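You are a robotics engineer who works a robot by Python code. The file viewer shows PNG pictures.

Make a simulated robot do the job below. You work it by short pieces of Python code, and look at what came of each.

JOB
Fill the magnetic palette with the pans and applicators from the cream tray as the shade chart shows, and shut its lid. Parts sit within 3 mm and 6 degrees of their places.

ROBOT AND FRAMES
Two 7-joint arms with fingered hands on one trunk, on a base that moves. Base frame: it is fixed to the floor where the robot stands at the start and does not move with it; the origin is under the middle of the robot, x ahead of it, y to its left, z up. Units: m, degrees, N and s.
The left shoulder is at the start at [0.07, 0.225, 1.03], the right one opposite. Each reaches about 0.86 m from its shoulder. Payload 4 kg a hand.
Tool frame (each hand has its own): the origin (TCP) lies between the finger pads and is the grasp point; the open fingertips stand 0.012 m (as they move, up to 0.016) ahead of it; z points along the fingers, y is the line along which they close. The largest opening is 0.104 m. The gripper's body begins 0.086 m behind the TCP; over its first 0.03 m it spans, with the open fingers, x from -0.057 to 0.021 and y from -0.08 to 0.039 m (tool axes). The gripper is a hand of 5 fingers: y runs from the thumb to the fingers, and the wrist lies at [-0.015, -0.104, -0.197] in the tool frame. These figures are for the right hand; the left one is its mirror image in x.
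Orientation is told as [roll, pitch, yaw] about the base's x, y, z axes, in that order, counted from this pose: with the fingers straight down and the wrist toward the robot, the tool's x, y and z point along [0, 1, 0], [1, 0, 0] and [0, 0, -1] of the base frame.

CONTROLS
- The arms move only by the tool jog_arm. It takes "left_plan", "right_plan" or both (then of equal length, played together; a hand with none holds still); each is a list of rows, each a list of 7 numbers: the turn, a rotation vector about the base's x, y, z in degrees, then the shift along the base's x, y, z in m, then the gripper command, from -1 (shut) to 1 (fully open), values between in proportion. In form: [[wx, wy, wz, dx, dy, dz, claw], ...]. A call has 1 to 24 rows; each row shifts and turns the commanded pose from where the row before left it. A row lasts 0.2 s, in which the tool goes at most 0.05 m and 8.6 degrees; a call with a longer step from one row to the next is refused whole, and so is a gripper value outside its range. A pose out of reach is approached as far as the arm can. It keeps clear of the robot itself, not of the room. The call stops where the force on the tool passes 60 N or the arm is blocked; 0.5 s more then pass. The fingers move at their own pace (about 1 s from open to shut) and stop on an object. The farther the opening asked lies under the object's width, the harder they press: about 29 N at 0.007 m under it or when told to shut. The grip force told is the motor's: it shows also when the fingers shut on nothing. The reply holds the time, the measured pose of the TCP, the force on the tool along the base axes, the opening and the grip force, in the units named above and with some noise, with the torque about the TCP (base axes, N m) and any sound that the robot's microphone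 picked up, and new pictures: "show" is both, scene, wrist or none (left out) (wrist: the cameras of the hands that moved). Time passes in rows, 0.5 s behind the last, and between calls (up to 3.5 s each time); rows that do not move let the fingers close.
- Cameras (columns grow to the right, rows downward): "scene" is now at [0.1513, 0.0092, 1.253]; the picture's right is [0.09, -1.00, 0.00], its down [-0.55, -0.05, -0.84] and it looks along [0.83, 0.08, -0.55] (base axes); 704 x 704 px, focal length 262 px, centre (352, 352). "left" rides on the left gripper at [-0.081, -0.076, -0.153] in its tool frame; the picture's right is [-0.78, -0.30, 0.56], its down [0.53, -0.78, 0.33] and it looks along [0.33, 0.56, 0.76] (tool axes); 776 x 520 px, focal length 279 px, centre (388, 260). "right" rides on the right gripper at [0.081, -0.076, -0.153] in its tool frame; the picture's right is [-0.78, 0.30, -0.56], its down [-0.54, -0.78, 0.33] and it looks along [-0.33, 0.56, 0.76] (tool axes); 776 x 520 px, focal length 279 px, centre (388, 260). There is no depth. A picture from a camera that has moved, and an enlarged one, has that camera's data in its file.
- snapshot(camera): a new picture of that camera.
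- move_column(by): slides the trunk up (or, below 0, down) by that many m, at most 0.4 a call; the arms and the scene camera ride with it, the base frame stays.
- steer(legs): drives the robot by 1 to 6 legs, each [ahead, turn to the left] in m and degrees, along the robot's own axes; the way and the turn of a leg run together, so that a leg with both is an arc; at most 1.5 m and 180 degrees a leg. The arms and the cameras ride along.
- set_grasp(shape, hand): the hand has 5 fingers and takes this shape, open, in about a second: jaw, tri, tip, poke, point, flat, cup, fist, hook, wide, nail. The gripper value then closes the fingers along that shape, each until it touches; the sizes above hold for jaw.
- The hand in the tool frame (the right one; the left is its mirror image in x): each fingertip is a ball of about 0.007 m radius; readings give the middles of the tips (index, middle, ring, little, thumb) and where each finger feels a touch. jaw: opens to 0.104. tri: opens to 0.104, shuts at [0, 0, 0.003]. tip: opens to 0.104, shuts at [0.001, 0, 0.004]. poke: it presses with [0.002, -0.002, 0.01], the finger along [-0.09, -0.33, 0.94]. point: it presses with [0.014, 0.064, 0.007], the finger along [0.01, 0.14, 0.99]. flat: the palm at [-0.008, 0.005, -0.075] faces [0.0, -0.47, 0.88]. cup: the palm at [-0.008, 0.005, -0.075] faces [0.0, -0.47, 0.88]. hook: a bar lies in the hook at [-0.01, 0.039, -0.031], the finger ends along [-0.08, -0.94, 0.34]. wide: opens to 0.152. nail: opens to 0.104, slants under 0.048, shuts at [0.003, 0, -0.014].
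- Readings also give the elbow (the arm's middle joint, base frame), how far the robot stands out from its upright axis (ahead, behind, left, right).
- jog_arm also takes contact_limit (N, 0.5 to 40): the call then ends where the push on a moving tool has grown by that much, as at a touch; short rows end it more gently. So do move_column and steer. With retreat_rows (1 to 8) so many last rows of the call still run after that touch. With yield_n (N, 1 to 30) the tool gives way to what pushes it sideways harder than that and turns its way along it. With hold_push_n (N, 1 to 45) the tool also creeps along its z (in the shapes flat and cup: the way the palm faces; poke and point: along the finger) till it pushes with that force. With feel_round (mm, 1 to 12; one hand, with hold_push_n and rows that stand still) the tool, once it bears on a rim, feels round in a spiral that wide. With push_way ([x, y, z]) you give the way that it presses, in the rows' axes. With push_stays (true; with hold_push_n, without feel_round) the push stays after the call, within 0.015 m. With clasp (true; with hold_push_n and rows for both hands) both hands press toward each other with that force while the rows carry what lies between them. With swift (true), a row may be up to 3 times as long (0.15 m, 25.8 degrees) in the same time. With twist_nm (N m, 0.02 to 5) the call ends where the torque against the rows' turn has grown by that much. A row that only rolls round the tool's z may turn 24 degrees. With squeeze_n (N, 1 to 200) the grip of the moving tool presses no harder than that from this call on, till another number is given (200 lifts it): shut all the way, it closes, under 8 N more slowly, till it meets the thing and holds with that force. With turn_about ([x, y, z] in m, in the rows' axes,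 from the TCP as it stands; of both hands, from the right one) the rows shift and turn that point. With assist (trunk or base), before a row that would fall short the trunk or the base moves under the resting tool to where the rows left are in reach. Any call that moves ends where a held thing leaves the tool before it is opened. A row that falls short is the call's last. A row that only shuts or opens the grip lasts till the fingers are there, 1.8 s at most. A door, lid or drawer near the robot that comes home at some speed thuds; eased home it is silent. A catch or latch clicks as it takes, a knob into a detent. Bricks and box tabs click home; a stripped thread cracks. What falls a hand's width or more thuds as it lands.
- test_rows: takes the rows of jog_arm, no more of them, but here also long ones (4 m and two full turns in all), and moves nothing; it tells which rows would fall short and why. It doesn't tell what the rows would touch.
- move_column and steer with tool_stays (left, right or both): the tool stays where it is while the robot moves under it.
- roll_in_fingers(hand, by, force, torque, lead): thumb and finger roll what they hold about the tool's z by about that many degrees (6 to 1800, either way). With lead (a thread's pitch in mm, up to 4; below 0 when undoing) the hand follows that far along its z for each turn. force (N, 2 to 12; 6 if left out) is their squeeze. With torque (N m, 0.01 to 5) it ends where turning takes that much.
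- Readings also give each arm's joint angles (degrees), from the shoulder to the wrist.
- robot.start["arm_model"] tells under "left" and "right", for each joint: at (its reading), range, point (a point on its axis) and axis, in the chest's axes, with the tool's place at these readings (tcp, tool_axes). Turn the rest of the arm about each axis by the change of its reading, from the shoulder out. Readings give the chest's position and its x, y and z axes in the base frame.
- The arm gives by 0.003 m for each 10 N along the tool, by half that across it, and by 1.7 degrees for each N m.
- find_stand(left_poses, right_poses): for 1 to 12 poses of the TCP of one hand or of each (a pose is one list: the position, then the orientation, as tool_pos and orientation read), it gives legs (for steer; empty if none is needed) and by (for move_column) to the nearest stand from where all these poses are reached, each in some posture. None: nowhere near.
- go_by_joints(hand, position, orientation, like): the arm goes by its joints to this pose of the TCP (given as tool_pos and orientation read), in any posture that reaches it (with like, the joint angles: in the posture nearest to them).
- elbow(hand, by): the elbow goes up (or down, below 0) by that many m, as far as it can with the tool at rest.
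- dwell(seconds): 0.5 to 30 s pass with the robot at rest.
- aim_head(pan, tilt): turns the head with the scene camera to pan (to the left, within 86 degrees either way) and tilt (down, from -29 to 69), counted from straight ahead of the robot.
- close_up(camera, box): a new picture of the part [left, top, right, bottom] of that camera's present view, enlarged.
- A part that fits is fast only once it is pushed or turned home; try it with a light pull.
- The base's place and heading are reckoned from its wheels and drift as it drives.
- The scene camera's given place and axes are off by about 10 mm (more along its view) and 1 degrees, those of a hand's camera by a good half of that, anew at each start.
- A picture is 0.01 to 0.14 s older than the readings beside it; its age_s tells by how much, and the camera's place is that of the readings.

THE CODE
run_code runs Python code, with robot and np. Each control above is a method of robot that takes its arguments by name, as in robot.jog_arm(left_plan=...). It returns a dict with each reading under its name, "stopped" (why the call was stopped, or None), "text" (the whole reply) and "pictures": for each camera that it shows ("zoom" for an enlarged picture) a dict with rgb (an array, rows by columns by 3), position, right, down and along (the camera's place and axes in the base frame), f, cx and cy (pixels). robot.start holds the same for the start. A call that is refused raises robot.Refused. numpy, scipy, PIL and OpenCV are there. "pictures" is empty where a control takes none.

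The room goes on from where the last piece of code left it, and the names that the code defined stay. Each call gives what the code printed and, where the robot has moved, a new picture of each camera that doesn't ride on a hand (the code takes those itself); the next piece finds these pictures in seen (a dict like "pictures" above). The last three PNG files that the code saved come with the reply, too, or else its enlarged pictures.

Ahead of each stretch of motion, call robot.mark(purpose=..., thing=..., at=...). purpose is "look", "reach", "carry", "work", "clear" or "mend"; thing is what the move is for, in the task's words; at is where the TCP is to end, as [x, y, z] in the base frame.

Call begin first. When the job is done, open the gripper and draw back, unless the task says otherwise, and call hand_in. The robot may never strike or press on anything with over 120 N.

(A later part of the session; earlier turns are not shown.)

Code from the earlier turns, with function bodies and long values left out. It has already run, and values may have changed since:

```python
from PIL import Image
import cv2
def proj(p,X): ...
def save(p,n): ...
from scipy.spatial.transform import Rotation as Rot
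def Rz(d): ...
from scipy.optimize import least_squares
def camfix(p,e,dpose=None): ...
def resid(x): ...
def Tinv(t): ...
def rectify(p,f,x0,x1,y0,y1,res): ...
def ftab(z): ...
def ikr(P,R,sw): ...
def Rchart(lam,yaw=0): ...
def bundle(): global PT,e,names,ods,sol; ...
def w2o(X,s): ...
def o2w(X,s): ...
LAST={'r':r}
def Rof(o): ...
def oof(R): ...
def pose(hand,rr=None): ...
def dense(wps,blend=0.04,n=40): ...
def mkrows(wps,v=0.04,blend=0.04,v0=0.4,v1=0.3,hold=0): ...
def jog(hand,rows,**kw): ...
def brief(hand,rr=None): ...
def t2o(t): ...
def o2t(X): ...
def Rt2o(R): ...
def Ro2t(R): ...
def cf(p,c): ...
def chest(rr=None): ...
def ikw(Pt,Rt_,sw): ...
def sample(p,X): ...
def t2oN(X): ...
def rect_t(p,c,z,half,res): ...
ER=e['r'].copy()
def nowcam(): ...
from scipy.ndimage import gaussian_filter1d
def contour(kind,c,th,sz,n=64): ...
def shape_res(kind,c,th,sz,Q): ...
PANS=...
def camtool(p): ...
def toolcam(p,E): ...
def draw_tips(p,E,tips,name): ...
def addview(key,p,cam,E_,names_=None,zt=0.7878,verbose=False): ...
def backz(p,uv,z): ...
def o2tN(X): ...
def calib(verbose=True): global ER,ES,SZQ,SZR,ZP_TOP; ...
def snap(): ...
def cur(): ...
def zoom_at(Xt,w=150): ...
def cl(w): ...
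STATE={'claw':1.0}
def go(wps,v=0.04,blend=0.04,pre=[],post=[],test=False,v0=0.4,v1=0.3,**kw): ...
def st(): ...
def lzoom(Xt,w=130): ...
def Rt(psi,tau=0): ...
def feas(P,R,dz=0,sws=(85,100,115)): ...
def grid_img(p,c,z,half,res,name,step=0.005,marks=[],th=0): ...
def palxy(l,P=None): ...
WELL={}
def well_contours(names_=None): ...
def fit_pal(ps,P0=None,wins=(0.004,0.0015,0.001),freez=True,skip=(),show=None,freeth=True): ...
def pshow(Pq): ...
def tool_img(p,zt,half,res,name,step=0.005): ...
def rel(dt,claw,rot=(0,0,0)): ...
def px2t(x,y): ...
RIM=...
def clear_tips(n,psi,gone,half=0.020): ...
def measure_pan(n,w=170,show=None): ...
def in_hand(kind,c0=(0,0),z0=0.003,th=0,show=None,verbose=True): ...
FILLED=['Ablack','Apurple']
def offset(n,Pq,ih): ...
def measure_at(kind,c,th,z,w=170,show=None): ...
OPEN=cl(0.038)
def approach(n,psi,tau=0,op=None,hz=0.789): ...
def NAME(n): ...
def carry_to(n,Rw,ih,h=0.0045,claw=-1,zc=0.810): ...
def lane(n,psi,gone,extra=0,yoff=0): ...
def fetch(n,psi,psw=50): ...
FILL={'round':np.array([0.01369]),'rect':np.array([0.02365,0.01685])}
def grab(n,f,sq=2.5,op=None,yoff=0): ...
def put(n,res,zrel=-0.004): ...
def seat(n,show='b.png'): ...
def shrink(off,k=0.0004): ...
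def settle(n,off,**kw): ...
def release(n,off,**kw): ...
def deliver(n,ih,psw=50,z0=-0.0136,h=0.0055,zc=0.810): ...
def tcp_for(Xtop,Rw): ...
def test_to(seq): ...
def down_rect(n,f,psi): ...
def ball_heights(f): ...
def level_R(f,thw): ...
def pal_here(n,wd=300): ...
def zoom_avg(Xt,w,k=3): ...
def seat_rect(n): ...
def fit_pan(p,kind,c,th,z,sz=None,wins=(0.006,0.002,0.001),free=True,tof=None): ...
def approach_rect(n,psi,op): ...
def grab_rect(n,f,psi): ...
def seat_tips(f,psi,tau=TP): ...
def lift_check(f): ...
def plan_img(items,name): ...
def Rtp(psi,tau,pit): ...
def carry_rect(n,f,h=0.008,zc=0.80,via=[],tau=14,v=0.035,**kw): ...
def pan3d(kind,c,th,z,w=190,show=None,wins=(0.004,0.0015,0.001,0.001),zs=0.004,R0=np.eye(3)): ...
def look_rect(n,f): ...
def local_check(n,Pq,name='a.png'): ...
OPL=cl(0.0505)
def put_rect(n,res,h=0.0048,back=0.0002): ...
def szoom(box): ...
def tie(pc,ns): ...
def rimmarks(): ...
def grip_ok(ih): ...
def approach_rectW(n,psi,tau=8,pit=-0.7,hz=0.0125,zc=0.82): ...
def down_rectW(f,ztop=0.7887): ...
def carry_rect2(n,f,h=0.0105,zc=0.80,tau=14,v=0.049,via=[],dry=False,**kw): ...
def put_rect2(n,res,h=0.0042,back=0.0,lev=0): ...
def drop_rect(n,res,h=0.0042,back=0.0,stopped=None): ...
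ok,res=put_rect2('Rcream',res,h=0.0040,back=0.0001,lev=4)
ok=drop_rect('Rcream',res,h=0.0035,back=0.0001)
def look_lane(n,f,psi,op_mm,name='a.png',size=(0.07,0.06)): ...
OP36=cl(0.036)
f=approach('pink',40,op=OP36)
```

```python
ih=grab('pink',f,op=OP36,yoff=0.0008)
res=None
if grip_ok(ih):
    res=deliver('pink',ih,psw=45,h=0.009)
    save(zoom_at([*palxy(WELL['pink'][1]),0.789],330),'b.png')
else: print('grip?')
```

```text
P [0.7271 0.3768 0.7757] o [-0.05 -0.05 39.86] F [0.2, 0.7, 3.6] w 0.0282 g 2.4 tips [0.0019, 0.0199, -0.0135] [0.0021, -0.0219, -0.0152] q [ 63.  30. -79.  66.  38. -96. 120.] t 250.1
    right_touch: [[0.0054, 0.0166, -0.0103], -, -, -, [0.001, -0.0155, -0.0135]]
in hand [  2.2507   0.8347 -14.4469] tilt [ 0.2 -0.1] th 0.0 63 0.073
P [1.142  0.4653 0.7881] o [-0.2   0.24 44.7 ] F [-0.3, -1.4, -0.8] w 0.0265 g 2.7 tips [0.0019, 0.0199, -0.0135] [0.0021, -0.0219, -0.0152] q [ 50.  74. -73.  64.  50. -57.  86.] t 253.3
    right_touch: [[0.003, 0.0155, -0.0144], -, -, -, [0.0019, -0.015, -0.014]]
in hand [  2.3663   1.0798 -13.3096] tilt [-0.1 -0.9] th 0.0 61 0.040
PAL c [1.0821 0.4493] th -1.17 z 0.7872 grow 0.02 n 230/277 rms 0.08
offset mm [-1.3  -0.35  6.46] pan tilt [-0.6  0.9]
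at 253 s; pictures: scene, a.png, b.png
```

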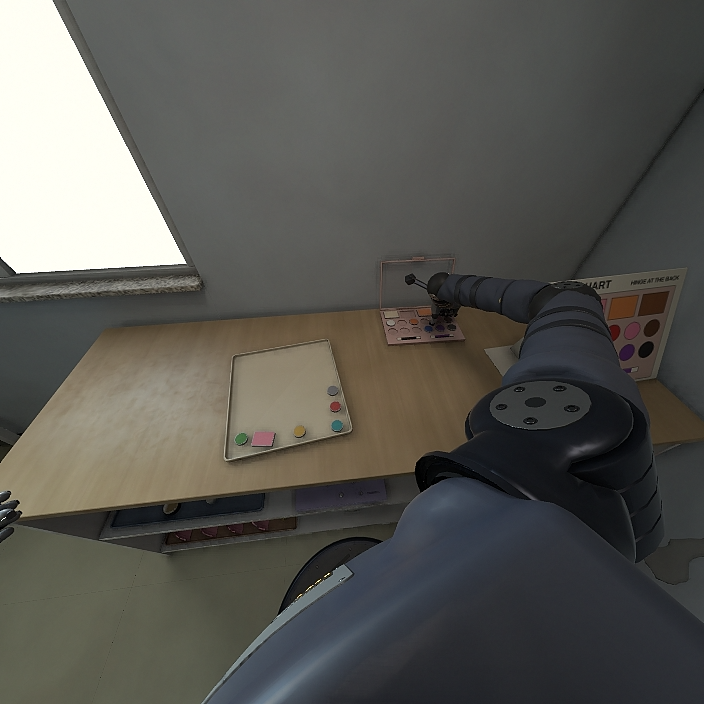

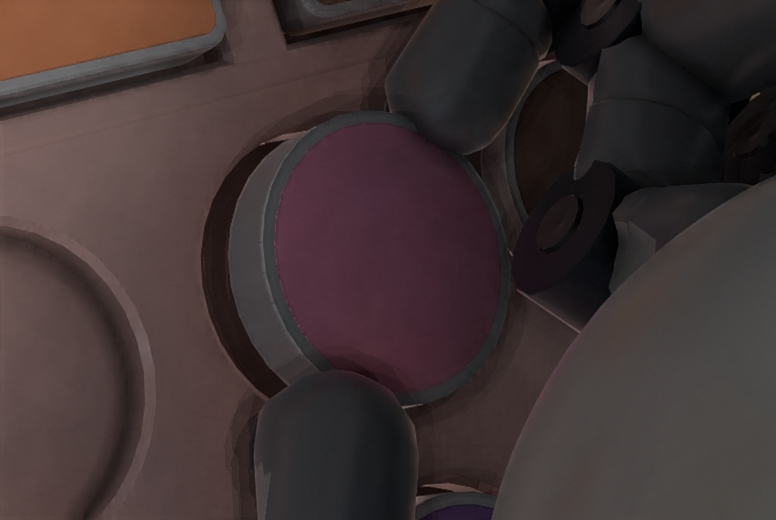

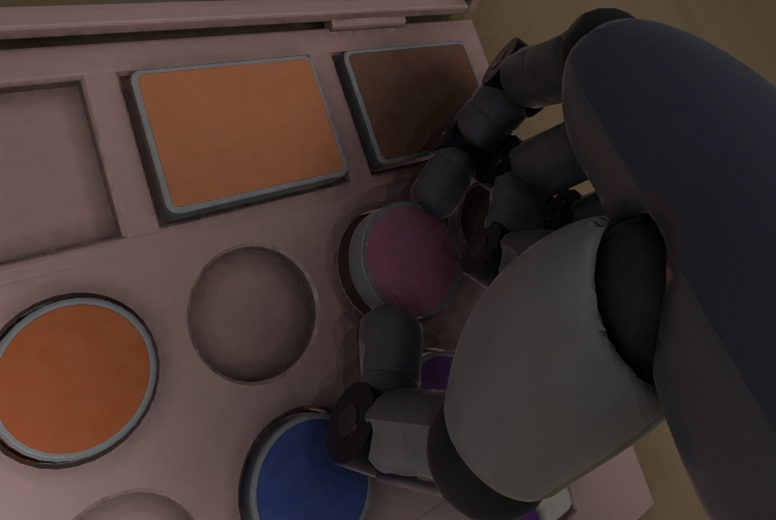

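```python
def put(n,res,zrel=-0.002,lim=0.0016):
    off,ih,Pq=res
    if ih['n']<30 or ih['rms']>0.1 or Pq['n']<60 or np.linalg.norm(off[:2])>0.005 or not 0.0005<off[2]<0.0105: print('check');return False
    h=off[2]-(cur()[0][2]-(Pq['z']+zrel))
    if np.linalg.norm(off[:2])>lim:
        off,Pq,ih=settle(n,off,h=h+0.0003,z0=ih['c'][2]);h=off[2]-(cur()[0][2]-(Pq['z']+zrel))
        if np.linalg.norm(off[:2])>lim: print('still off');return False
    return release(n,off,h=h)
ok=put('pink',res,zrel=-0.0015);print(ok,FILLED)
```

```text
P [1.1428 0.4654 0.7861] o [-0.14  0.22 45.28] F [-0.2, 0.2, -0.1] w 0.0353 g 0.1 tips [0.0019, 0.0253, -0.0144] [0.0014, -0.0253, -0.0144] q [ 50.  74. -73.  63.  50. -56.  86.] t 255.2
PAL c [1.0822 0.4488] th -1.00 z 0.7886 grow 0.02 n 246/292 rms 0.10
c [1.1434 0.4681 0.7926] c3 [1.1422 0.4681 0.7942] th -1.0 [0.0277] 47 0.19
SEAT pink [-0.3   0.38  4.89] [0.82 0.35]
False ['Ablack', 'Apurple', 'orange', 'black', 'white', 'brown', 'blue', 'Rorange', 'Rbrown', 'purple', 'Rcream']
at 256 s; pictures: scene, b.png
```

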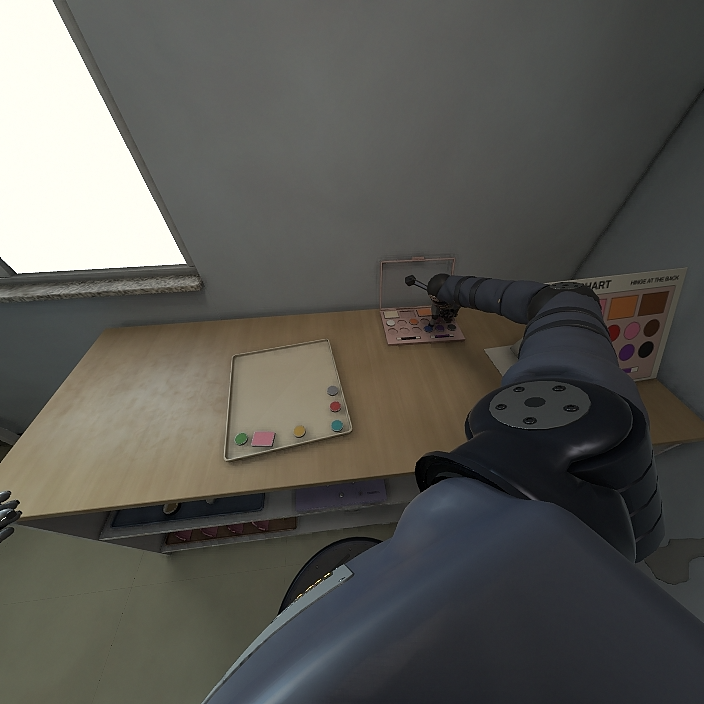

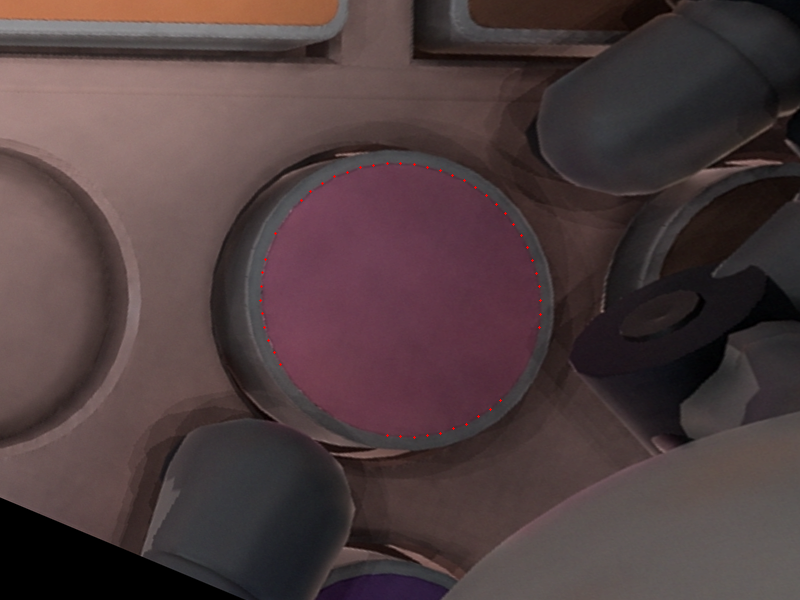

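```python
Pq,Za=pal_here('pink');w=palxy(WELL['pink'][1],Pq)
f=pan3d('round',w+[0.0005,0.0003],0,Pq['z']+0.0052,show='b.png',wins=(0.003,0.0015,0.0015,0.001))
print((f['c']-np.r_[w,Pq['z']+0.0007])*1000)
Z=zoom_avg([*w,0.792],150);Z['rgb']=np.clip(Z['rgb']*1.7,0,255).astype(np.uint8);save(Z,'a.png')
pl=robot.snapshot(camera='left')['pictures']['left']
Zs=[lzoom(np.r_[w,0.792],70) for i in range(5)];Z=dict(Zs[0]);Z['rgb']=np.clip(np.mean([z_['rgb'] for z_ in Zs],0)*1.6,0,255).astype(np.uint8);save(Z,'c.png')
```

```text
PAL c [1.0821 0.4488] th -1.15 z 0.7886 grow 0.03 n 251/291 rms 0.10
pan [1.1431 0.4682 0.7929] th 0.0 tilt [-3.6 -1.4] in tool [ 1.7  2.2 -6.8] 44 0.025 flat size [0.0274]
[0.6571 0.6597 3.5945]
at 256 s; pictures: b.png, a.png, c.png
```

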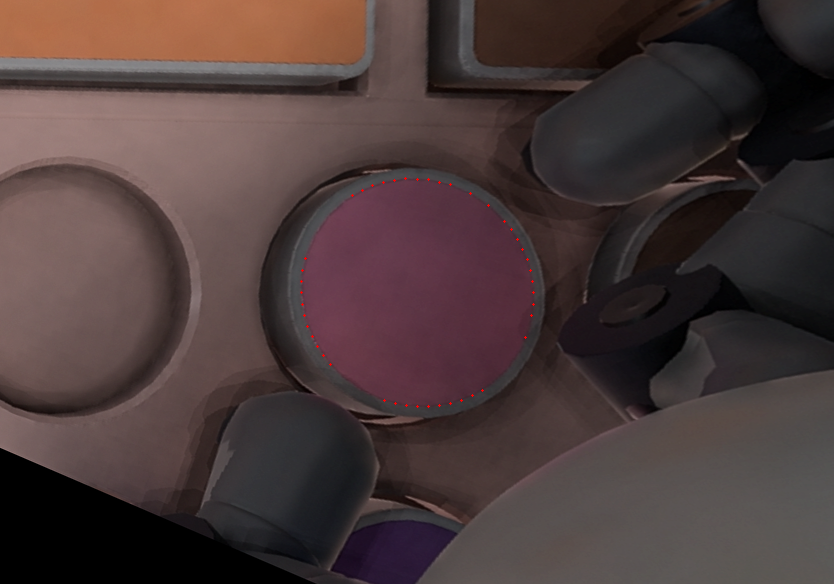

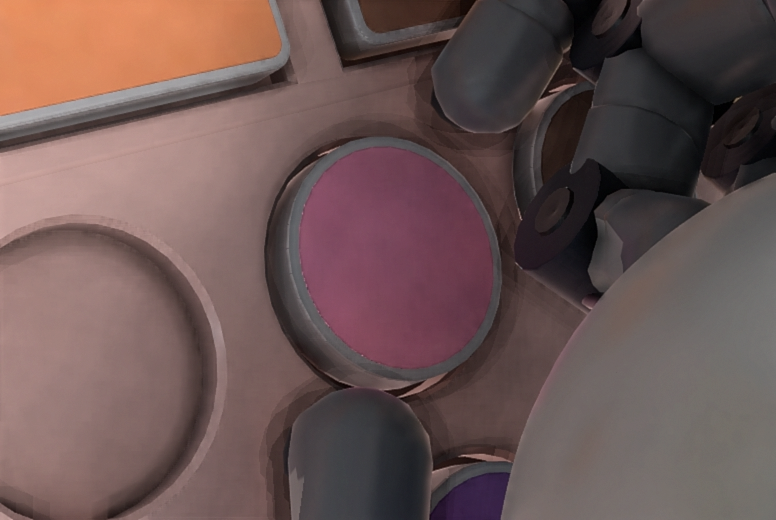

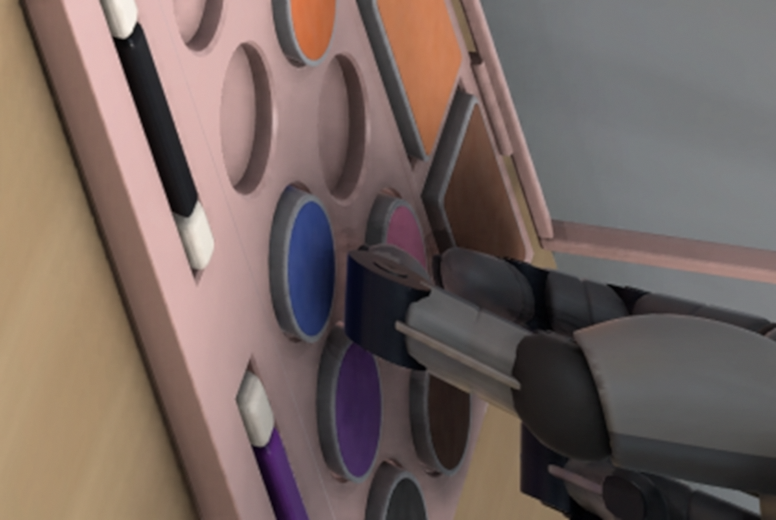

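```python
def circle_pose(w,z,show='b.png',zw=150):
    snap();Z=zoom_avg([*w,z],zw);pc=camfix(Z,ER);I=cv2.GaussianBlur(Z['rgb'].astype(np.float32),(0,0),1.2)
    u0,v0=proj(pc,t2o([*w,z]));ci=I[int(v0)-20:int(v0)+20,int(u0)-20:int(u0)+20].reshape(-1,3).mean(0);u=ci/ci.sum()-1/3;u/=np.linalg.norm(u)
    J=((I-I.mean(2,keepdims=True))@u).astype(np.float32);pts=[]
    rad=np.linalg.norm(np.array(proj(pc,t2o([w[0],w[1]+0.0137,z])))-[u0,v0])
    for a in np.radians(np.arange(0,360,4)):
        s=np.arange(0.5*rad,1.35*rad,0.25);xs=(u0+s*np.cos(a)).astype(np.float32);ys=(v0+s*np.sin(a)).astype(np.float32)
        g=cv2.remap(J,xs[None],ys[None],cv2.INTER_LINEAR)[0];G=-gaussian_filter1d(g,5,order=1);k=G.argmax();pts.append((xs[k],ys[k]))
    uv=np.array(pts,float);o=o2t(pc['position']);D=o2tN(backz(pc,uv,z))-o
    def ff(x):
        Rr=Rot.from_rotvec([x[3],x[4],0]).as_matrix();n=Rr[:,2];X=o+D*(((x[:3]-o)@n)/(D@n))[:,None]
        return (np.linalg.norm(X-x[:3],axis=1)-FILL['round'][0])*1000
    so=least_squares(ff,[*w,z,0,0],loss='cauchy',f_scale=0.1,x_scale=[1e-3]*3+[0.02,0.02]);x=so.x;inl=np.abs(so.fun)<0.2
    im=np.clip(Z['rgb']*1.6,0,255).astype(np.uint8)
    for p_,k in zip(uv,inl): cv2.circle(im,(int(p_[0]),int(p_[1])),1,(0,255,0) if k else (255,0,0),-1)
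    if show: Image.fromarray(im).save(show)
    n=Rot.from_rotvec([x[3],x[4],0]).as_matrix()[:,2]
    print('c',x[:3],'tilt',np.degrees(x[3:]).round(1),'high side dir',(-n[:2]/np.linalg.norm(n[:2])).round(2),inl.sum(),'%.3f'%np.sqrt(np.mean(so.fun[inl]**2)))
    return x[:3],n
c_,n_=circle_pose(w+[0.0006,0.0006],Pq['z']+0.0045)
print((c_-np.r_[w,Pq['z']+0.0007])*1000,'bottom',(c_-n_*0.007-np.r_[w,Pq['z']+0.0007])*1000)
for k in ['blue','orange']:
    w2=palxy(WELL[k][1],Pq);c2,n2=circle_pose(w2,Pq['z']+0.004,show='a.png',zw=190);print(k,(c2-np.r_[w2,Pq['z']+0.0007])*1000)
```

```text
c [1.1432 0.4682 0.7928] tilt [-3.8 -1.6] high side dir [ 0.39 -0.92] 90 0.024
[0.7264 0.6348 3.5283] bottom [ 0.9212  0.1759 -3.454 ]
c [1.1019 0.4279 0.7925] tilt [-0.1  0.1] high side dir [-0.61 -0.8 ] 67 0.027
blue [ 0.1939 -0.4377  3.1623]
c [1.0626 0.4691 0.7923] tilt [ 0.  -0.1] high side dir [0.96 0.28] 90 0.022
orange [ 0.0718 -0.1048  2.9365]
at 256 s; pictures: b.png, a.png
```

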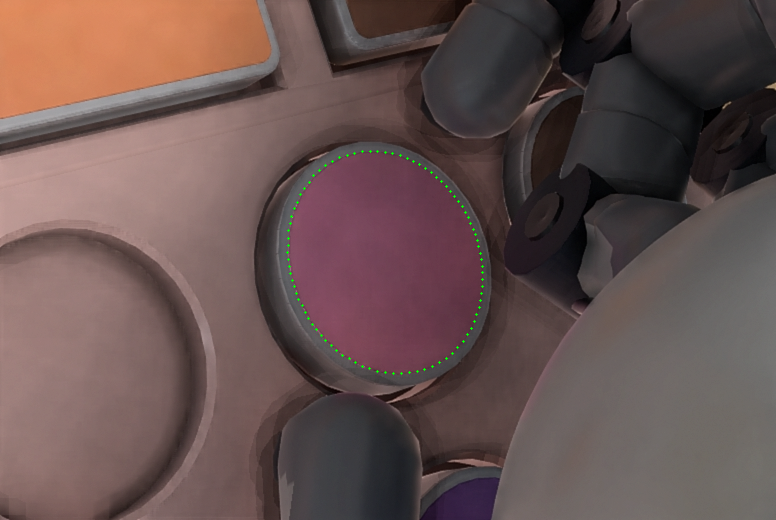

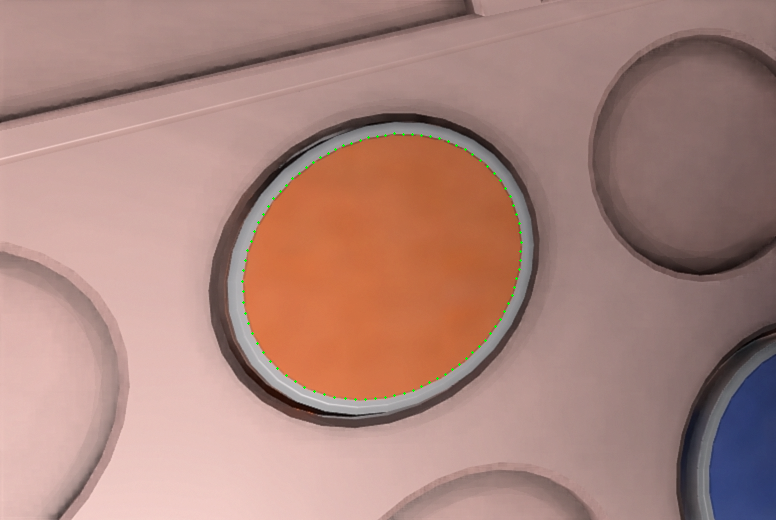

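```python
def press_edge(n,c,nrm,psi=None,force=3,r=0.0115):
    hd=-nrm[:2]/np.linalg.norm(nrm[:2]);X=np.r_[c[:2]+hd*r,c[2]+r*np.linalg.norm(nrm[:2])]
    P,R=cur();psi=oof(R)[2] if psi is None else psi;Rw=Rtp(psi,0,5);t=np.array(LAST['r']['right_fingertips'][0])+[0,-0.003,0.0074]
    tg=X+[0,0,0.0035]-Rw@t
    robot.mark(purpose='work',thing=NAME(n),at=t2o(tg-[0,0,0.005]).tolist())
    k=STATE['claw'];wp=[(np.r_[P[:2]+(tg-P)[:2]*0.1,max(P[2]+0.006,tg[2]+0.001)],R,k),(tg+[0,0,0.001],Rw,k)]
    r_=go(wp,v=0.015,blend=0.005,v0=0.4,v1=0.4);st()
    P,R=cur();tip=P+R@t
    c2,n2=circle_pose(c[:2],c[2],show='a.png');print('tip - spot',(tip-X-(c2-c))*1000)
    return (X+(c2-c))-tip
d=press_edge('pink',c_,n_)
```

```text
P [1.1326 0.4401 0.7927] o [ 0.06  4.73 45.21] F [1.2, 0.0, -0.2] w 0.0356 g 0.0 tips [0.0019, 0.0253, -0.0144] [0.0014, -0.0253, -0.0144] q [ 49.  78. -72.  70.  54. -58.  85.] t 257.5
c [1.1424 0.4667 0.7917] tilt [-0.2  0. ] high side dir [-0.03 -1.  ] 78 0.031
tip - spot [0.4833 1.4832 5.2578]
at 258 s; pictures: scene, a.png
```

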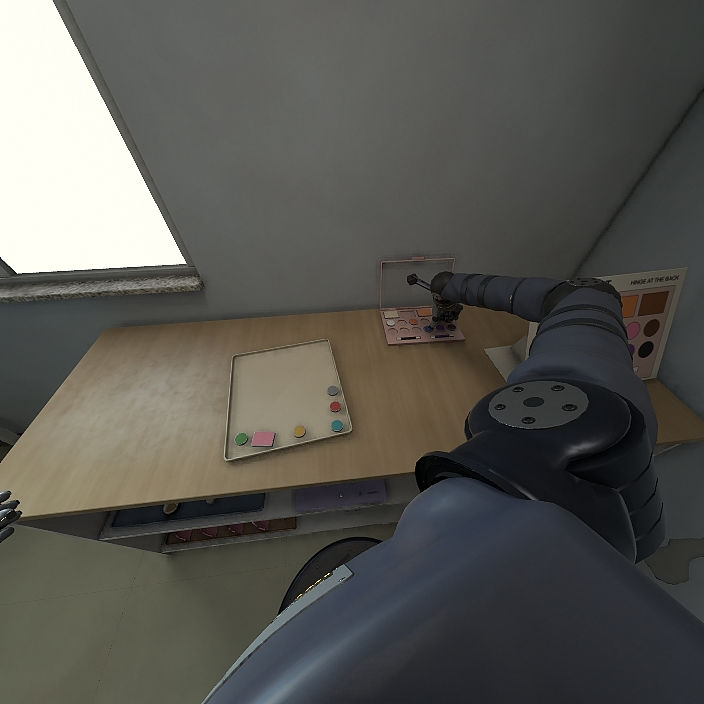

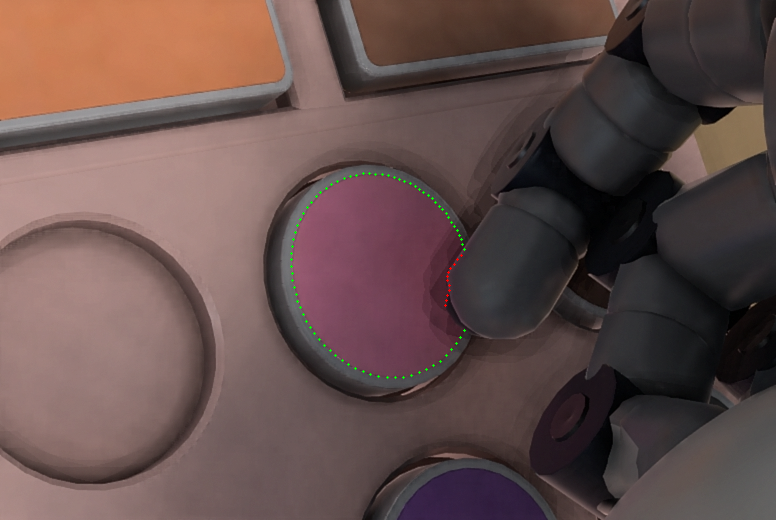

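```python
FILLED.append('pink');PANS['pink']['gone']=True
gone=[k for k in PANS if PANS[k].get('gone')]
print([(ps,round(lane('yellow',ps,gone)*1000,1)) for ps in range(150,185,5)])
d=PANS['yellow'];
for ps in (165,170): print(feas(np.r_[d['c'][:2],0.775],Rt(ps)))
print(feas(np.r_[palxy(WELL['yellow'][1]),0.785],Rt(135)))
f=approach('yellow',168)
if f is not None:
    P,R=cur();print('d',(f['c3']-(P+R@[0.0018,0,-0.0138]))*1000)
    look_lane('yellow',f,168,38)
```

```text
[(150, np.float64(-7.9)), (155, np.float64(-4.6)), (160, np.float64(-1.0)), (165, np.float64(2.7)), (170, np.float64(6.5)), (175, np.float64(7.5)), (180, np.float64(7.8))]
(np.float64(0.347), [([63, 56, -101, 122, 30, -42, 47], 22), ([40, 55, -75, 122, 34, -49, 31], 22), ([22, 49, -52, 122, 36, -57, 17], 22)])
(np.float64(0.353), [([63, 56, -100, 121, 35, -39, 38], 23), ([40, 55, -73, 121, 40, -47, 23], 23), ([22, 49, -51, 121, 41, -56, 10], 23)])
(np.float64(0.597), [([44, 68, -59, 50, 116, -43, -51], 48), ([33, 64, -35, 50, 100, -49, -49], 48), ([28, 58, -17, 50, 86, -55, -48], 48)])
P [0.6823 0.1083 0.7898] o [ -0.24   0.25 167.96] F [-0.2, 0.5, 0.1] w 0.0369 g 0.1 tips [0.0002, 0.0259, -0.0145] [0.0006, -0.0267, -0.0148] q [ 54.  57. -88. 124.  38. -46.  34.] t 261.8
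c [0.6831 0.1072 0.7887] c3 [0.6827 0.1079 0.7875] th -0.0 [0.0272] 60 0.03
pan in tool [ 0.3 -0.4  2.4]
d [  0.8081   1.3814 -16.1461]
shift vs map [0.4885 0.4161]
at 262 s; pictures: scene, a.png
```

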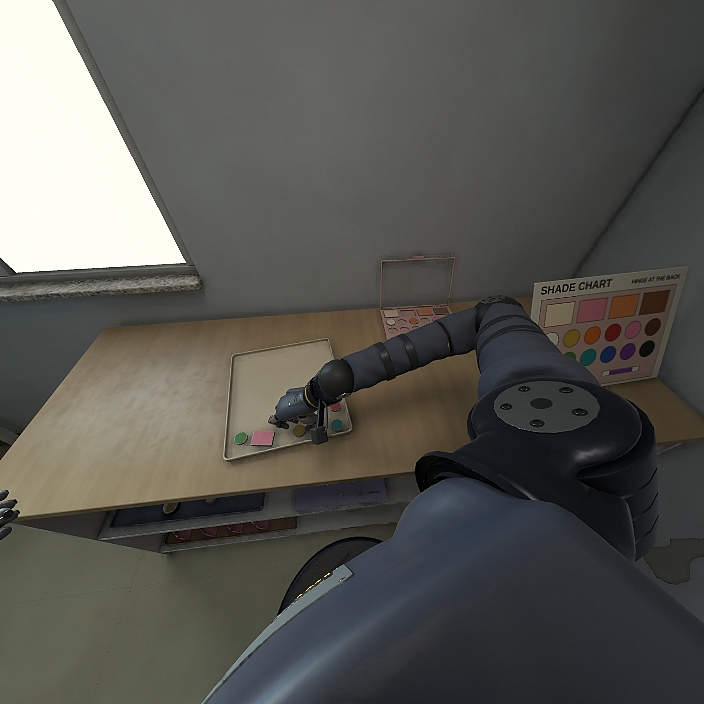

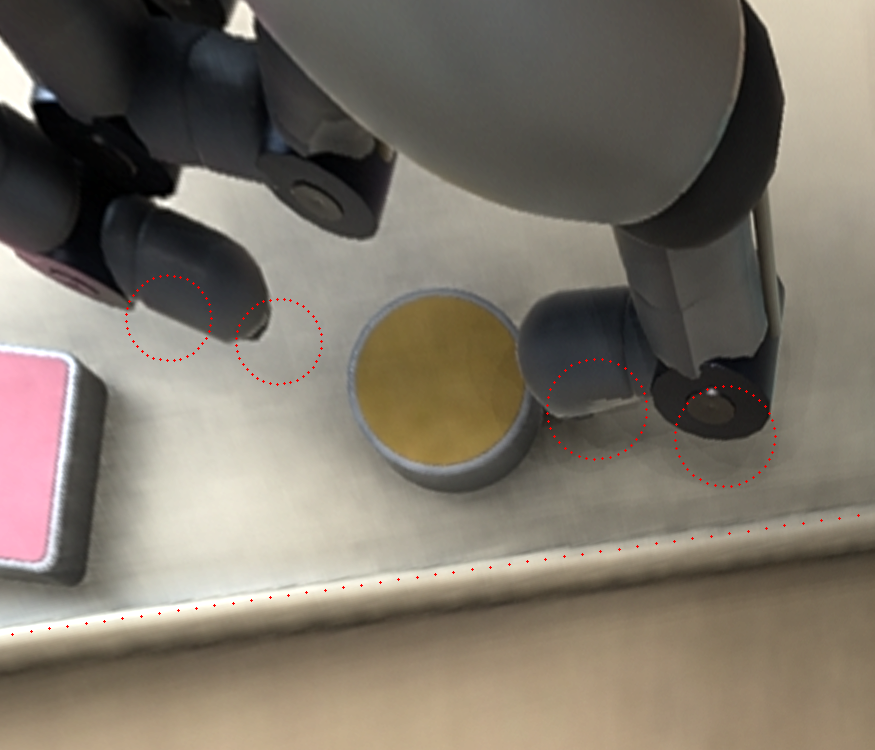

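```python
ih=grab('yellow',f,yoff=0.0005)
res=None
if grip_ok(ih):
    res=deliver('yellow',ih,psw=135,h=0.008)
    save(zoom_at([*palxy(WELL['yellow'][1]),0.789],330),'b.png')
else: print('grip?')
```

```text
P [0.6831 0.1106 0.7762] o [ -0.24   0.04 167.87] F [0.1, -0.4, 3.4] w 0.0267 g 2.5 tips [0.0024, 0.0187, -0.0145] [0.0018, -0.0225, -0.0152] q [ 53.  57. -88. 122.  37. -44.  34.] t 263.9
    right_touch: [[0.004, 0.0142, -0.0101], -, -, -, [0.002, -0.0175, -0.0129]]
in hand [  2.2026   0.2916 -14.2311] tilt [ 0.  -0.1] th 0.0 64 0.038
P [1.0241 0.4715 0.7899] o [  0.14   0.15 135.13] F [0.9, 0.1, 0.0] w 0.0252 g 2.6 tips [0.0012, 0.0188, -0.0133] [0.0018, -0.0225, -0.0152] q [ 57.  70. -79.  51. 127. -40. -54.] t 267.5
    right_touch: [[0.0021, 0.0147, -0.0127], -, -, -, [0.0022, -0.0161, -0.0136]]
in hand [  2.1379   0.7145 -12.7309] tilt [ 1.2 -0.5] th 0.0 58 0.035
PAL c [1.0806 0.4487] th -1.03 z 0.7896 grow 0.03 n 352/424 rms 0.16
offset mm [1.24 0.67 5.34] pan tilt [-1.2  0.7]
at 268 s; pictures: scene, a.png, b.png
```

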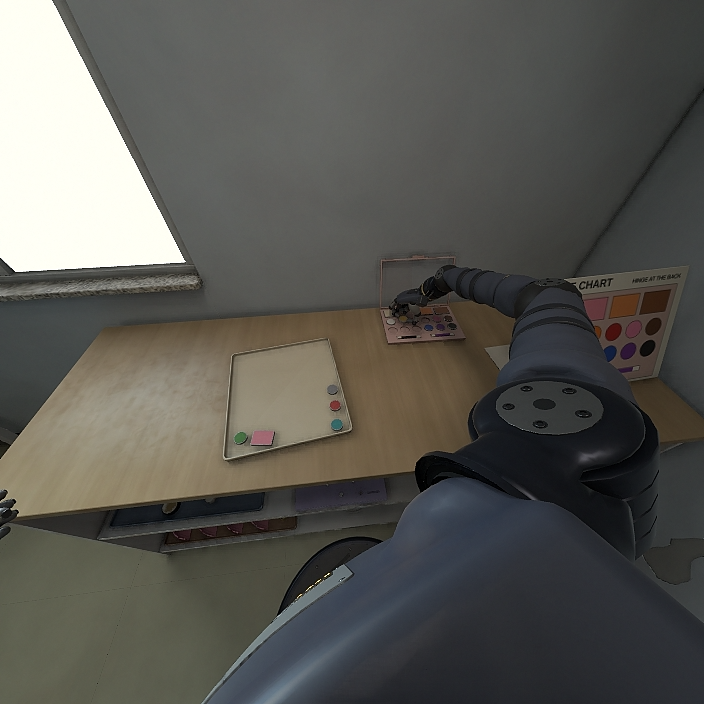

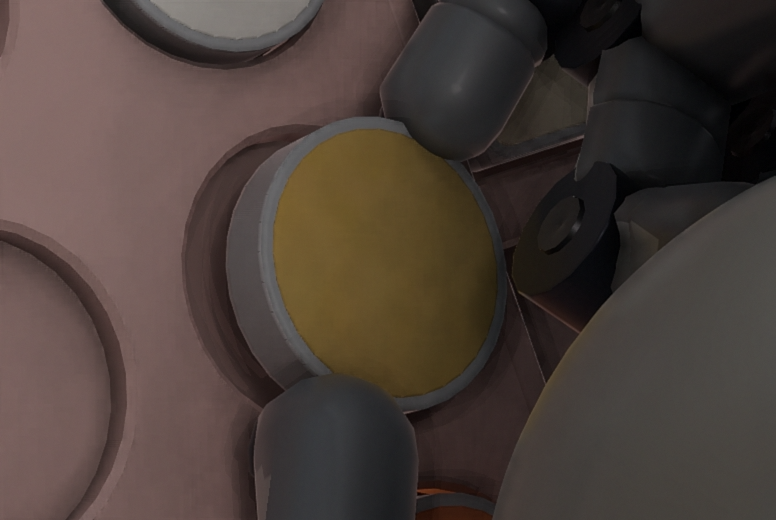

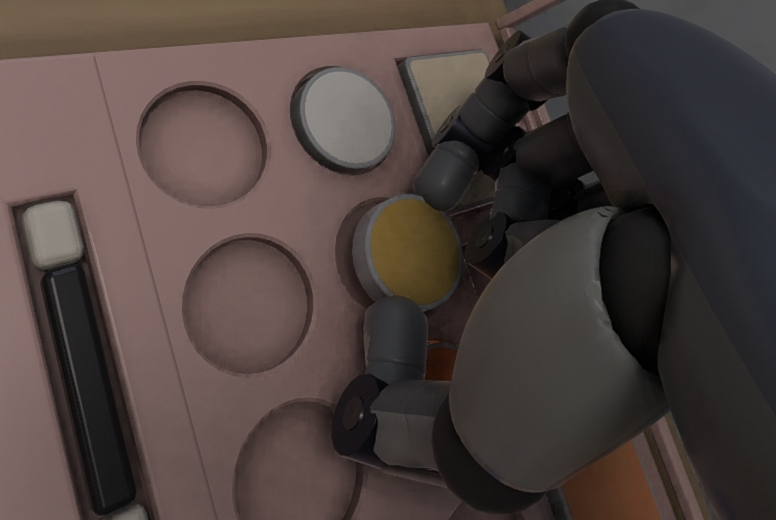

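```python
def seat(n,show='b.png'):
    Pq,Za=pal_here(n);w=palxy(WELL[n][1],Pq)
    if n in ('gray',):
        f=pan3d('round',w,0,Pq['z']+0.004,show=show,wins=(0.002,0.0015,0.001,0.001))
        if f is None: return False
        c,tl=f['c'],np.linalg.norm(f['tilt'])
    else:
        c,nr=circle_pose(w,Pq['z']+0.004,show=show);tl=np.degrees(np.arccos(nr[2]))
    d=(c-np.r_[w,Pq['z']+0.0007])*1000;print('SEAT',n,d.round(2),'tilt %.1f'%tl)
    ok=np.linalg.norm(d[:2])<1.5 and 1.5<d[2]<4.5 and tl<1.5
    if ok: FILLED.append(n);PANS[n]['gone']=True
    return ok
ok=put('yellow',res,zrel=-0.003);print(ok,FILLED)
```

```text
P [1.0242 0.4718 0.7853] o [  0.07   0.17 135.09] F [-0.1, 0.7, 0.1] w 0.0364 g 0.1 tips [0.0017, 0.025, -0.0138] [0.0009, -0.0263, -0.0154] q [ 56.  70. -79.  50. 127. -40. -54.] t 269.4
PAL c [1.0815 0.4495] th -1.13 z 0.7890 grow -0.01 n 274/364 rms 0.09
c [1.0223 0.4711 0.7921] tilt [ 0.2 -0.2] high side dir [0.66 0.75] 90 0.038
SEAT yellow [0.33 0.4  2.43] tilt 0.3
True ['Ablack', 'Apurple', 'orange', 'black', 'white', 'brown', 'blue', 'Rorange', 'Rbrown', 'purple', 'Rcream', 'pink', 'yellow']
at 269 s; pictures: scene, b.png
```

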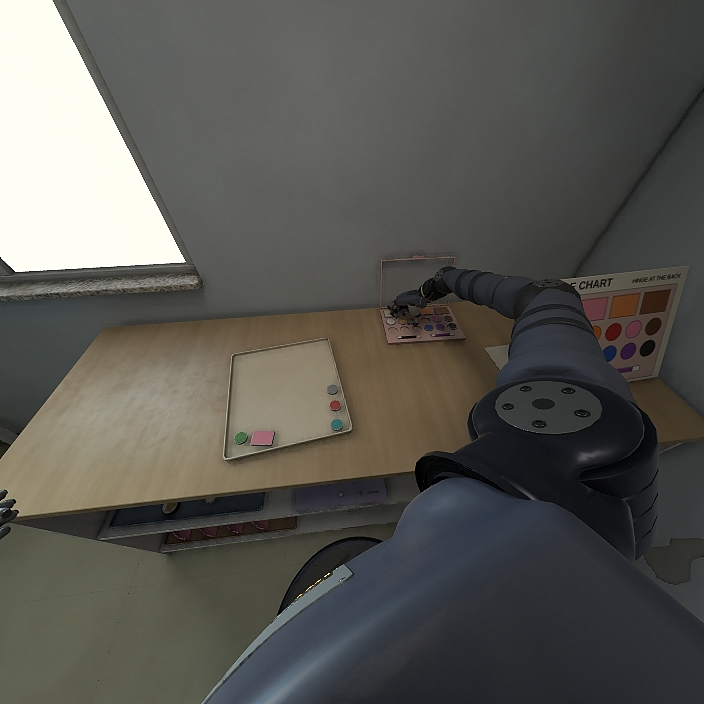

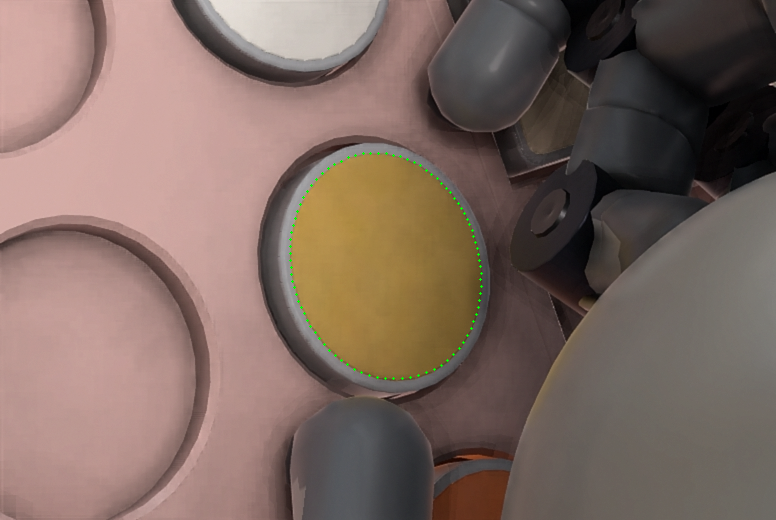

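```python
OPK=cl(0.062)
def U2(psi): return np.array([np.cos(np.radians(psi)),np.sin(np.radians(psi)),0])
def approach_rake(n,psi,dist=0.0245,th=(0.001,-0.038,0.002),zh=0.8085):
    d=PANS[n];Rw=Rt(psi);tg=np.r_[d['c'][:2],0]-U2(psi)*dist-Rw@np.array(th);tg[2]=zh;P,R=cur()
    robot.mark(purpose='reach',thing=NAME(n),at=t2o(tg-[0,0,0.015]).tolist())
    wp=[(np.r_[P[:2],0.822],R,STATE['claw']),(np.r_[tg[:2],0.830],Rw,OPK),(tg,Rw,OPK)]
    t=go(wp,test=True,v=0.045,v0=0.25,v1=0.2)
    if not t.startswith('every'): print(t);return None
    r=go(wp,v=0.045,v0=0.25,v1=0.2);st()
    f=measure_at('round',d['c'],0,ZP_TOP);P,R=cur()
    tb=P+R@np.array(r['right_fingertips'][4]);print('thumb - pan',(tb-f['c3'])*1000,'along/across',(Rz(-psi)@(tb-f['c3'])*1000).round(1))
    return f
def look_rake(n,f,psi,dist=0.0245,name='a.png'):
    Z=zoom_avg(f['c3'],420);pc=camfix(Z,ER);cs=[];th=np.linspace(0,2*np.pi,40)
    c=f['c'][:2]-U2(psi)[:2]*dist;cs.append(np.c_[c[0]+0.008*np.cos(th),c[1]+0.008*np.sin(th),np.zeros(40)])
    sh=f['c'][:2]-PANS[n]['c'][:2]
    for a_,b_ in RIM:
        t=np.linspace(0,1,100)[:,None];cs.append(np.c_[a_+(b_-a_)*t+sh,np.zeros(100)])
    grid_img(pc,f['c'],0.7887,(0.08,0.07),0.00018,name,step=0,marks=cs);print('shift vs map',sh*1000)
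f=approach_rake('red',133)
if f is not None:
    look_rake('red',f,133);save(zoom_at(f['c3']+[0,0,0.01],400),'b.png');print(LAST['r']['right_fingertips'])
```

```text
P [0.7639 0.1749 0.8082] o [  0.08  -0.17 133.04] F [0.1, 0.3, 0.2] w 0.0619 g 0.2 tips [0.0003, 0.0382, -0.0045] [-0.0001, -0.0388, -0.0041] q [ 56.  70. -89. 129.  24. -55.  69.] t 272.4
c [0.7739 0.1673 0.7887] c3 [0.7739 0.1671 0.789 ] th 0.0 [0.0274] 64 0.02
thumb - pan [ 16.5941 -20.4575  23.1993] along/across [-26.3   1.8  23.2]
shift vs map [0.6071 0.6179]
[[0.0003, 0.0382, -0.0045], [-0.0088, -0.004, -0.0476], [-0.0255, -0.0073, -0.0551], [-0.0367, -0.009, -0.0625], [-0.0001, -0.0388, -0.0041]]
at 272 s; pictures: scene, a.png, b.png
```

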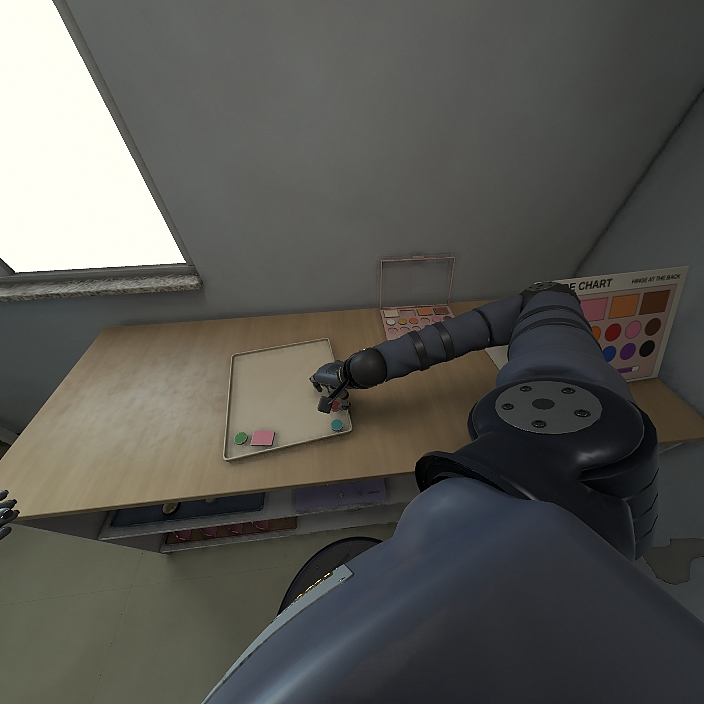

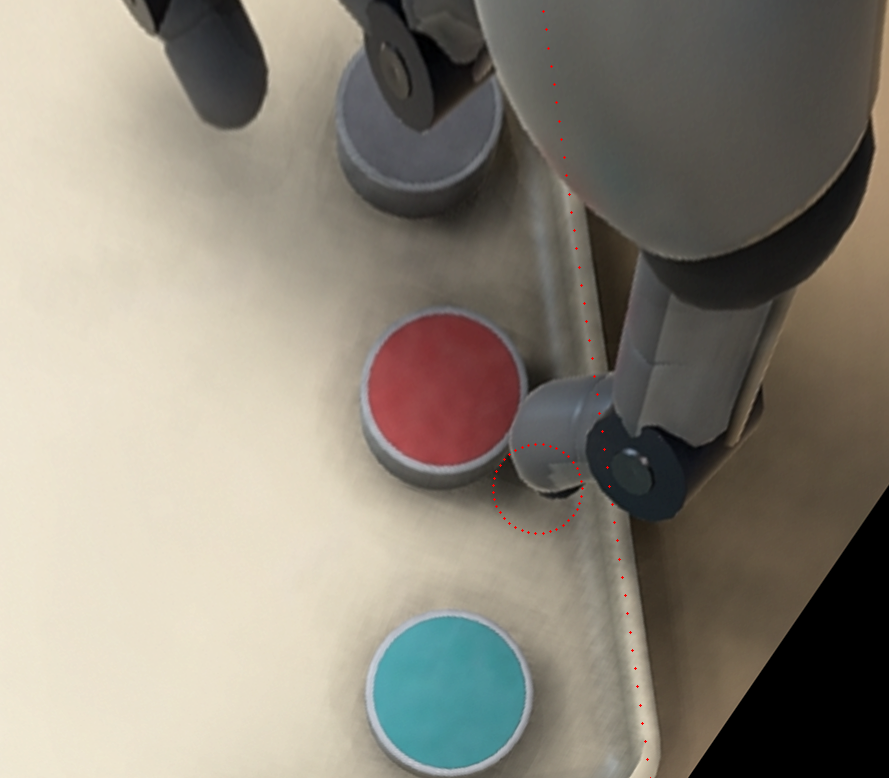

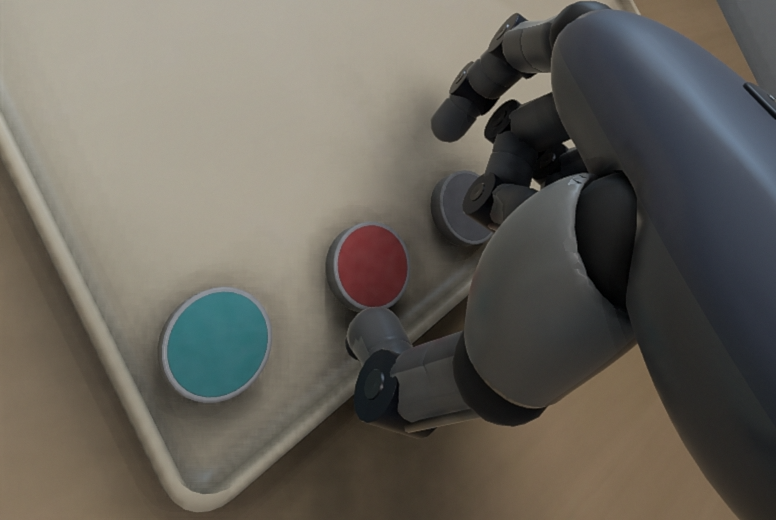

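```python
snap();P,R=cur()
Z=zoom_avg(P+R@[0.003,-0.045,-0.01],130);pc=camfix(Z,ER);Z2=dict(Z);Z2['rgb']=np.clip(Z['rgb']*1.6,0,255).astype(np.uint8)
im=Z2['rgb'].copy()
tb=np.array(LAST['r']['right_fingertips'][4])
for X,c in [(tb,(255,0,0))]+[(np.array([0.008,y,z_]),(0,255,0)) for y in (-0.045,-0.05,-0.055,-0.06) for z_ in (-0.005,-0.01,-0.015,-0.02,-0.025)]:
    u,v=proj(pc,t2o(P+R@X));cv2.circle(im,(int(u),int(v)),2,c,-1)
    if c[1] and X[1] in(-0.045,) : cv2.putText(im,'%d'%(X[2]*1000),(int(u)+3,int(v)-3),0,0.4,(255,255,0))
    if c[1] and X[2] in(-0.005,) : cv2.putText(im,'y%d'%(X[1]*1000),(int(u)-40,int(v)),0,0.4,(0,255,255))
Image.fromarray(im).save('a.png')
pl=robot.snapshot(camera='left')['pictures']['left']
Zs=[lzoom(P+R@[0,-0.03,0.0],100) for i in range(4)];Zl_=dict(Zs[0]);Zl_['rgb']=np.clip(np.mean([z_['rgb'] for z_ in Zs],0)*1.4,0,255).astype(np.uint8);save(Zl_,'b.png')
```

```text
at 272 s; pictures: a.png, b.png
```

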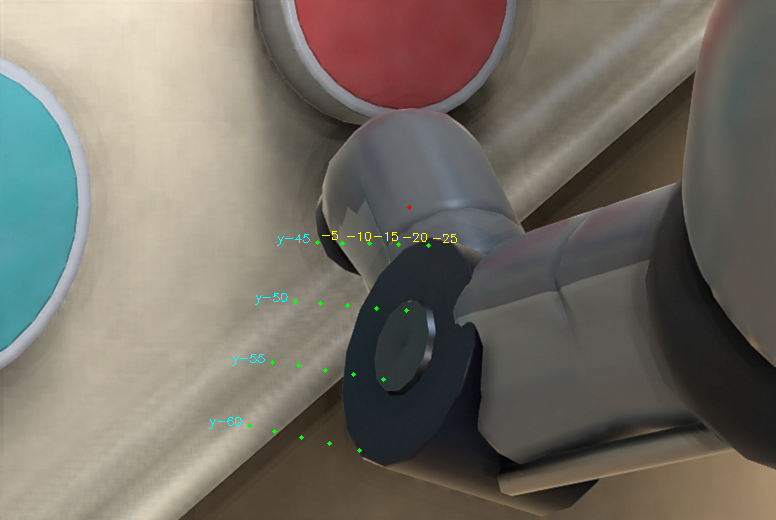

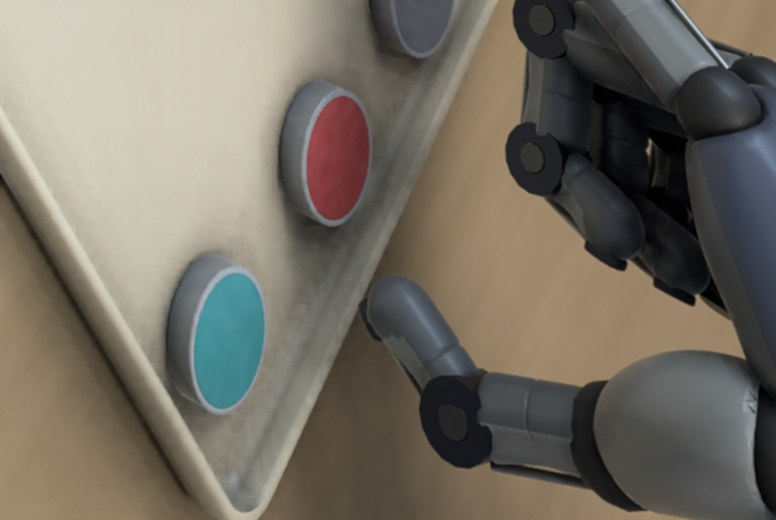

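```python
CO=np.array([0.0005,0.0018,0])   # where the hand camera sees the tips, against their readings
def rake(n,f,psi,way,s,dist=0.0245,across=0.0,psi2=None,hz=0.0025):
    P,R=cur();u=U2(psi);v_=U2(psi+90);tb=P+R@(np.array(LAST['r']['right_fingertips'][4])+CO)
    c=f['c3'];d=c-u*dist+v_*across+[0,0,hz]-tb;print('to thumb spot',d*1000)
    w=U2(way);gap=dist-0.0223;mv=w*s+u*gap;cn=c+w*s
    Pe=P+d+mv;psi2=psi if psi2 is None else psi2;R2=Rt(psi2);back=cn-(Pe+R2@[0.0018,0.0007,0]);back[2]=0.0015;rot=np.array([0,0,psi2-psi])
    robot.mark(purpose='work',thing=NAME(n),at=t2o(Pe).tolist())
    rows=[rel([d[0],d[1],d[2]*0.25],OPK),rel([0,0,d[2]*0.25],OPK),rel([0,0,d[2]*0.25],OPK),rel([0,0,d[2]*0.25],OPK)]
    k=int(np.ceil(np.linalg.norm(mv)/0.005));rows+=[rel(mv/k,OPK)]*k
    rows+=[rel(back*0.3+[0,0,0.001],OPK,rot*0.2),rel(back*0.35,cl(0.050),rot*0.4),rel(back*0.35-[0,0,0.001],OPEN,rot*0.4)]
    r=jog('right',rows,contact_limit=3);st()
    if r['stopped']: return None
    STATE['claw']=OPEN
    robot.mark(purpose='reach',thing=NAME(n),at=t2o(np.r_[cn[:2],0.775]).tolist())
    f2=measure_at('round',cn,0,ZP_TOP)
    if f2 is None: return None
    print('pan moved',(f2['c']-f['c'])*1000);PANS[n]['c']=PANS[n]['c']+f2['c']-f['c'];P,R=cur();print('d',(f2['c3']-(P+R@[0.0018,0,-0.0138]))*1000)
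    gone=[k for k in PANS if PANS[k].get('gone')];print('lane',lane(n,psi2,gone));look_lane(n,f2,psi2,38)
    return f2
f2=rake('red',f,133,145,0.022)
```

```text
to thumb spot [  1.7088   1.565  -20.7054]
STOPPED stopped in row 6 (right hand): the force on the tool changed by as much as was asked; the commanded pose now lies on the row's line, as far along as the tool got
P [0.7655 0.1781 0.7894] o [  0.07  -0.12 133.07] F [0.2, -0.3, 1.1] w 0.062 g 0.0 tips [0.0003, 0.0382, -0.0045] [-0.0001, -0.0388, -0.0041] q [ 53.  69. -90. 126.  22. -53.  70.] t 274.1
    right_touch: [-, -, -, -, [-0.0041, -0.0385, 0.0042]]
at 274 s; pictures: scene
```

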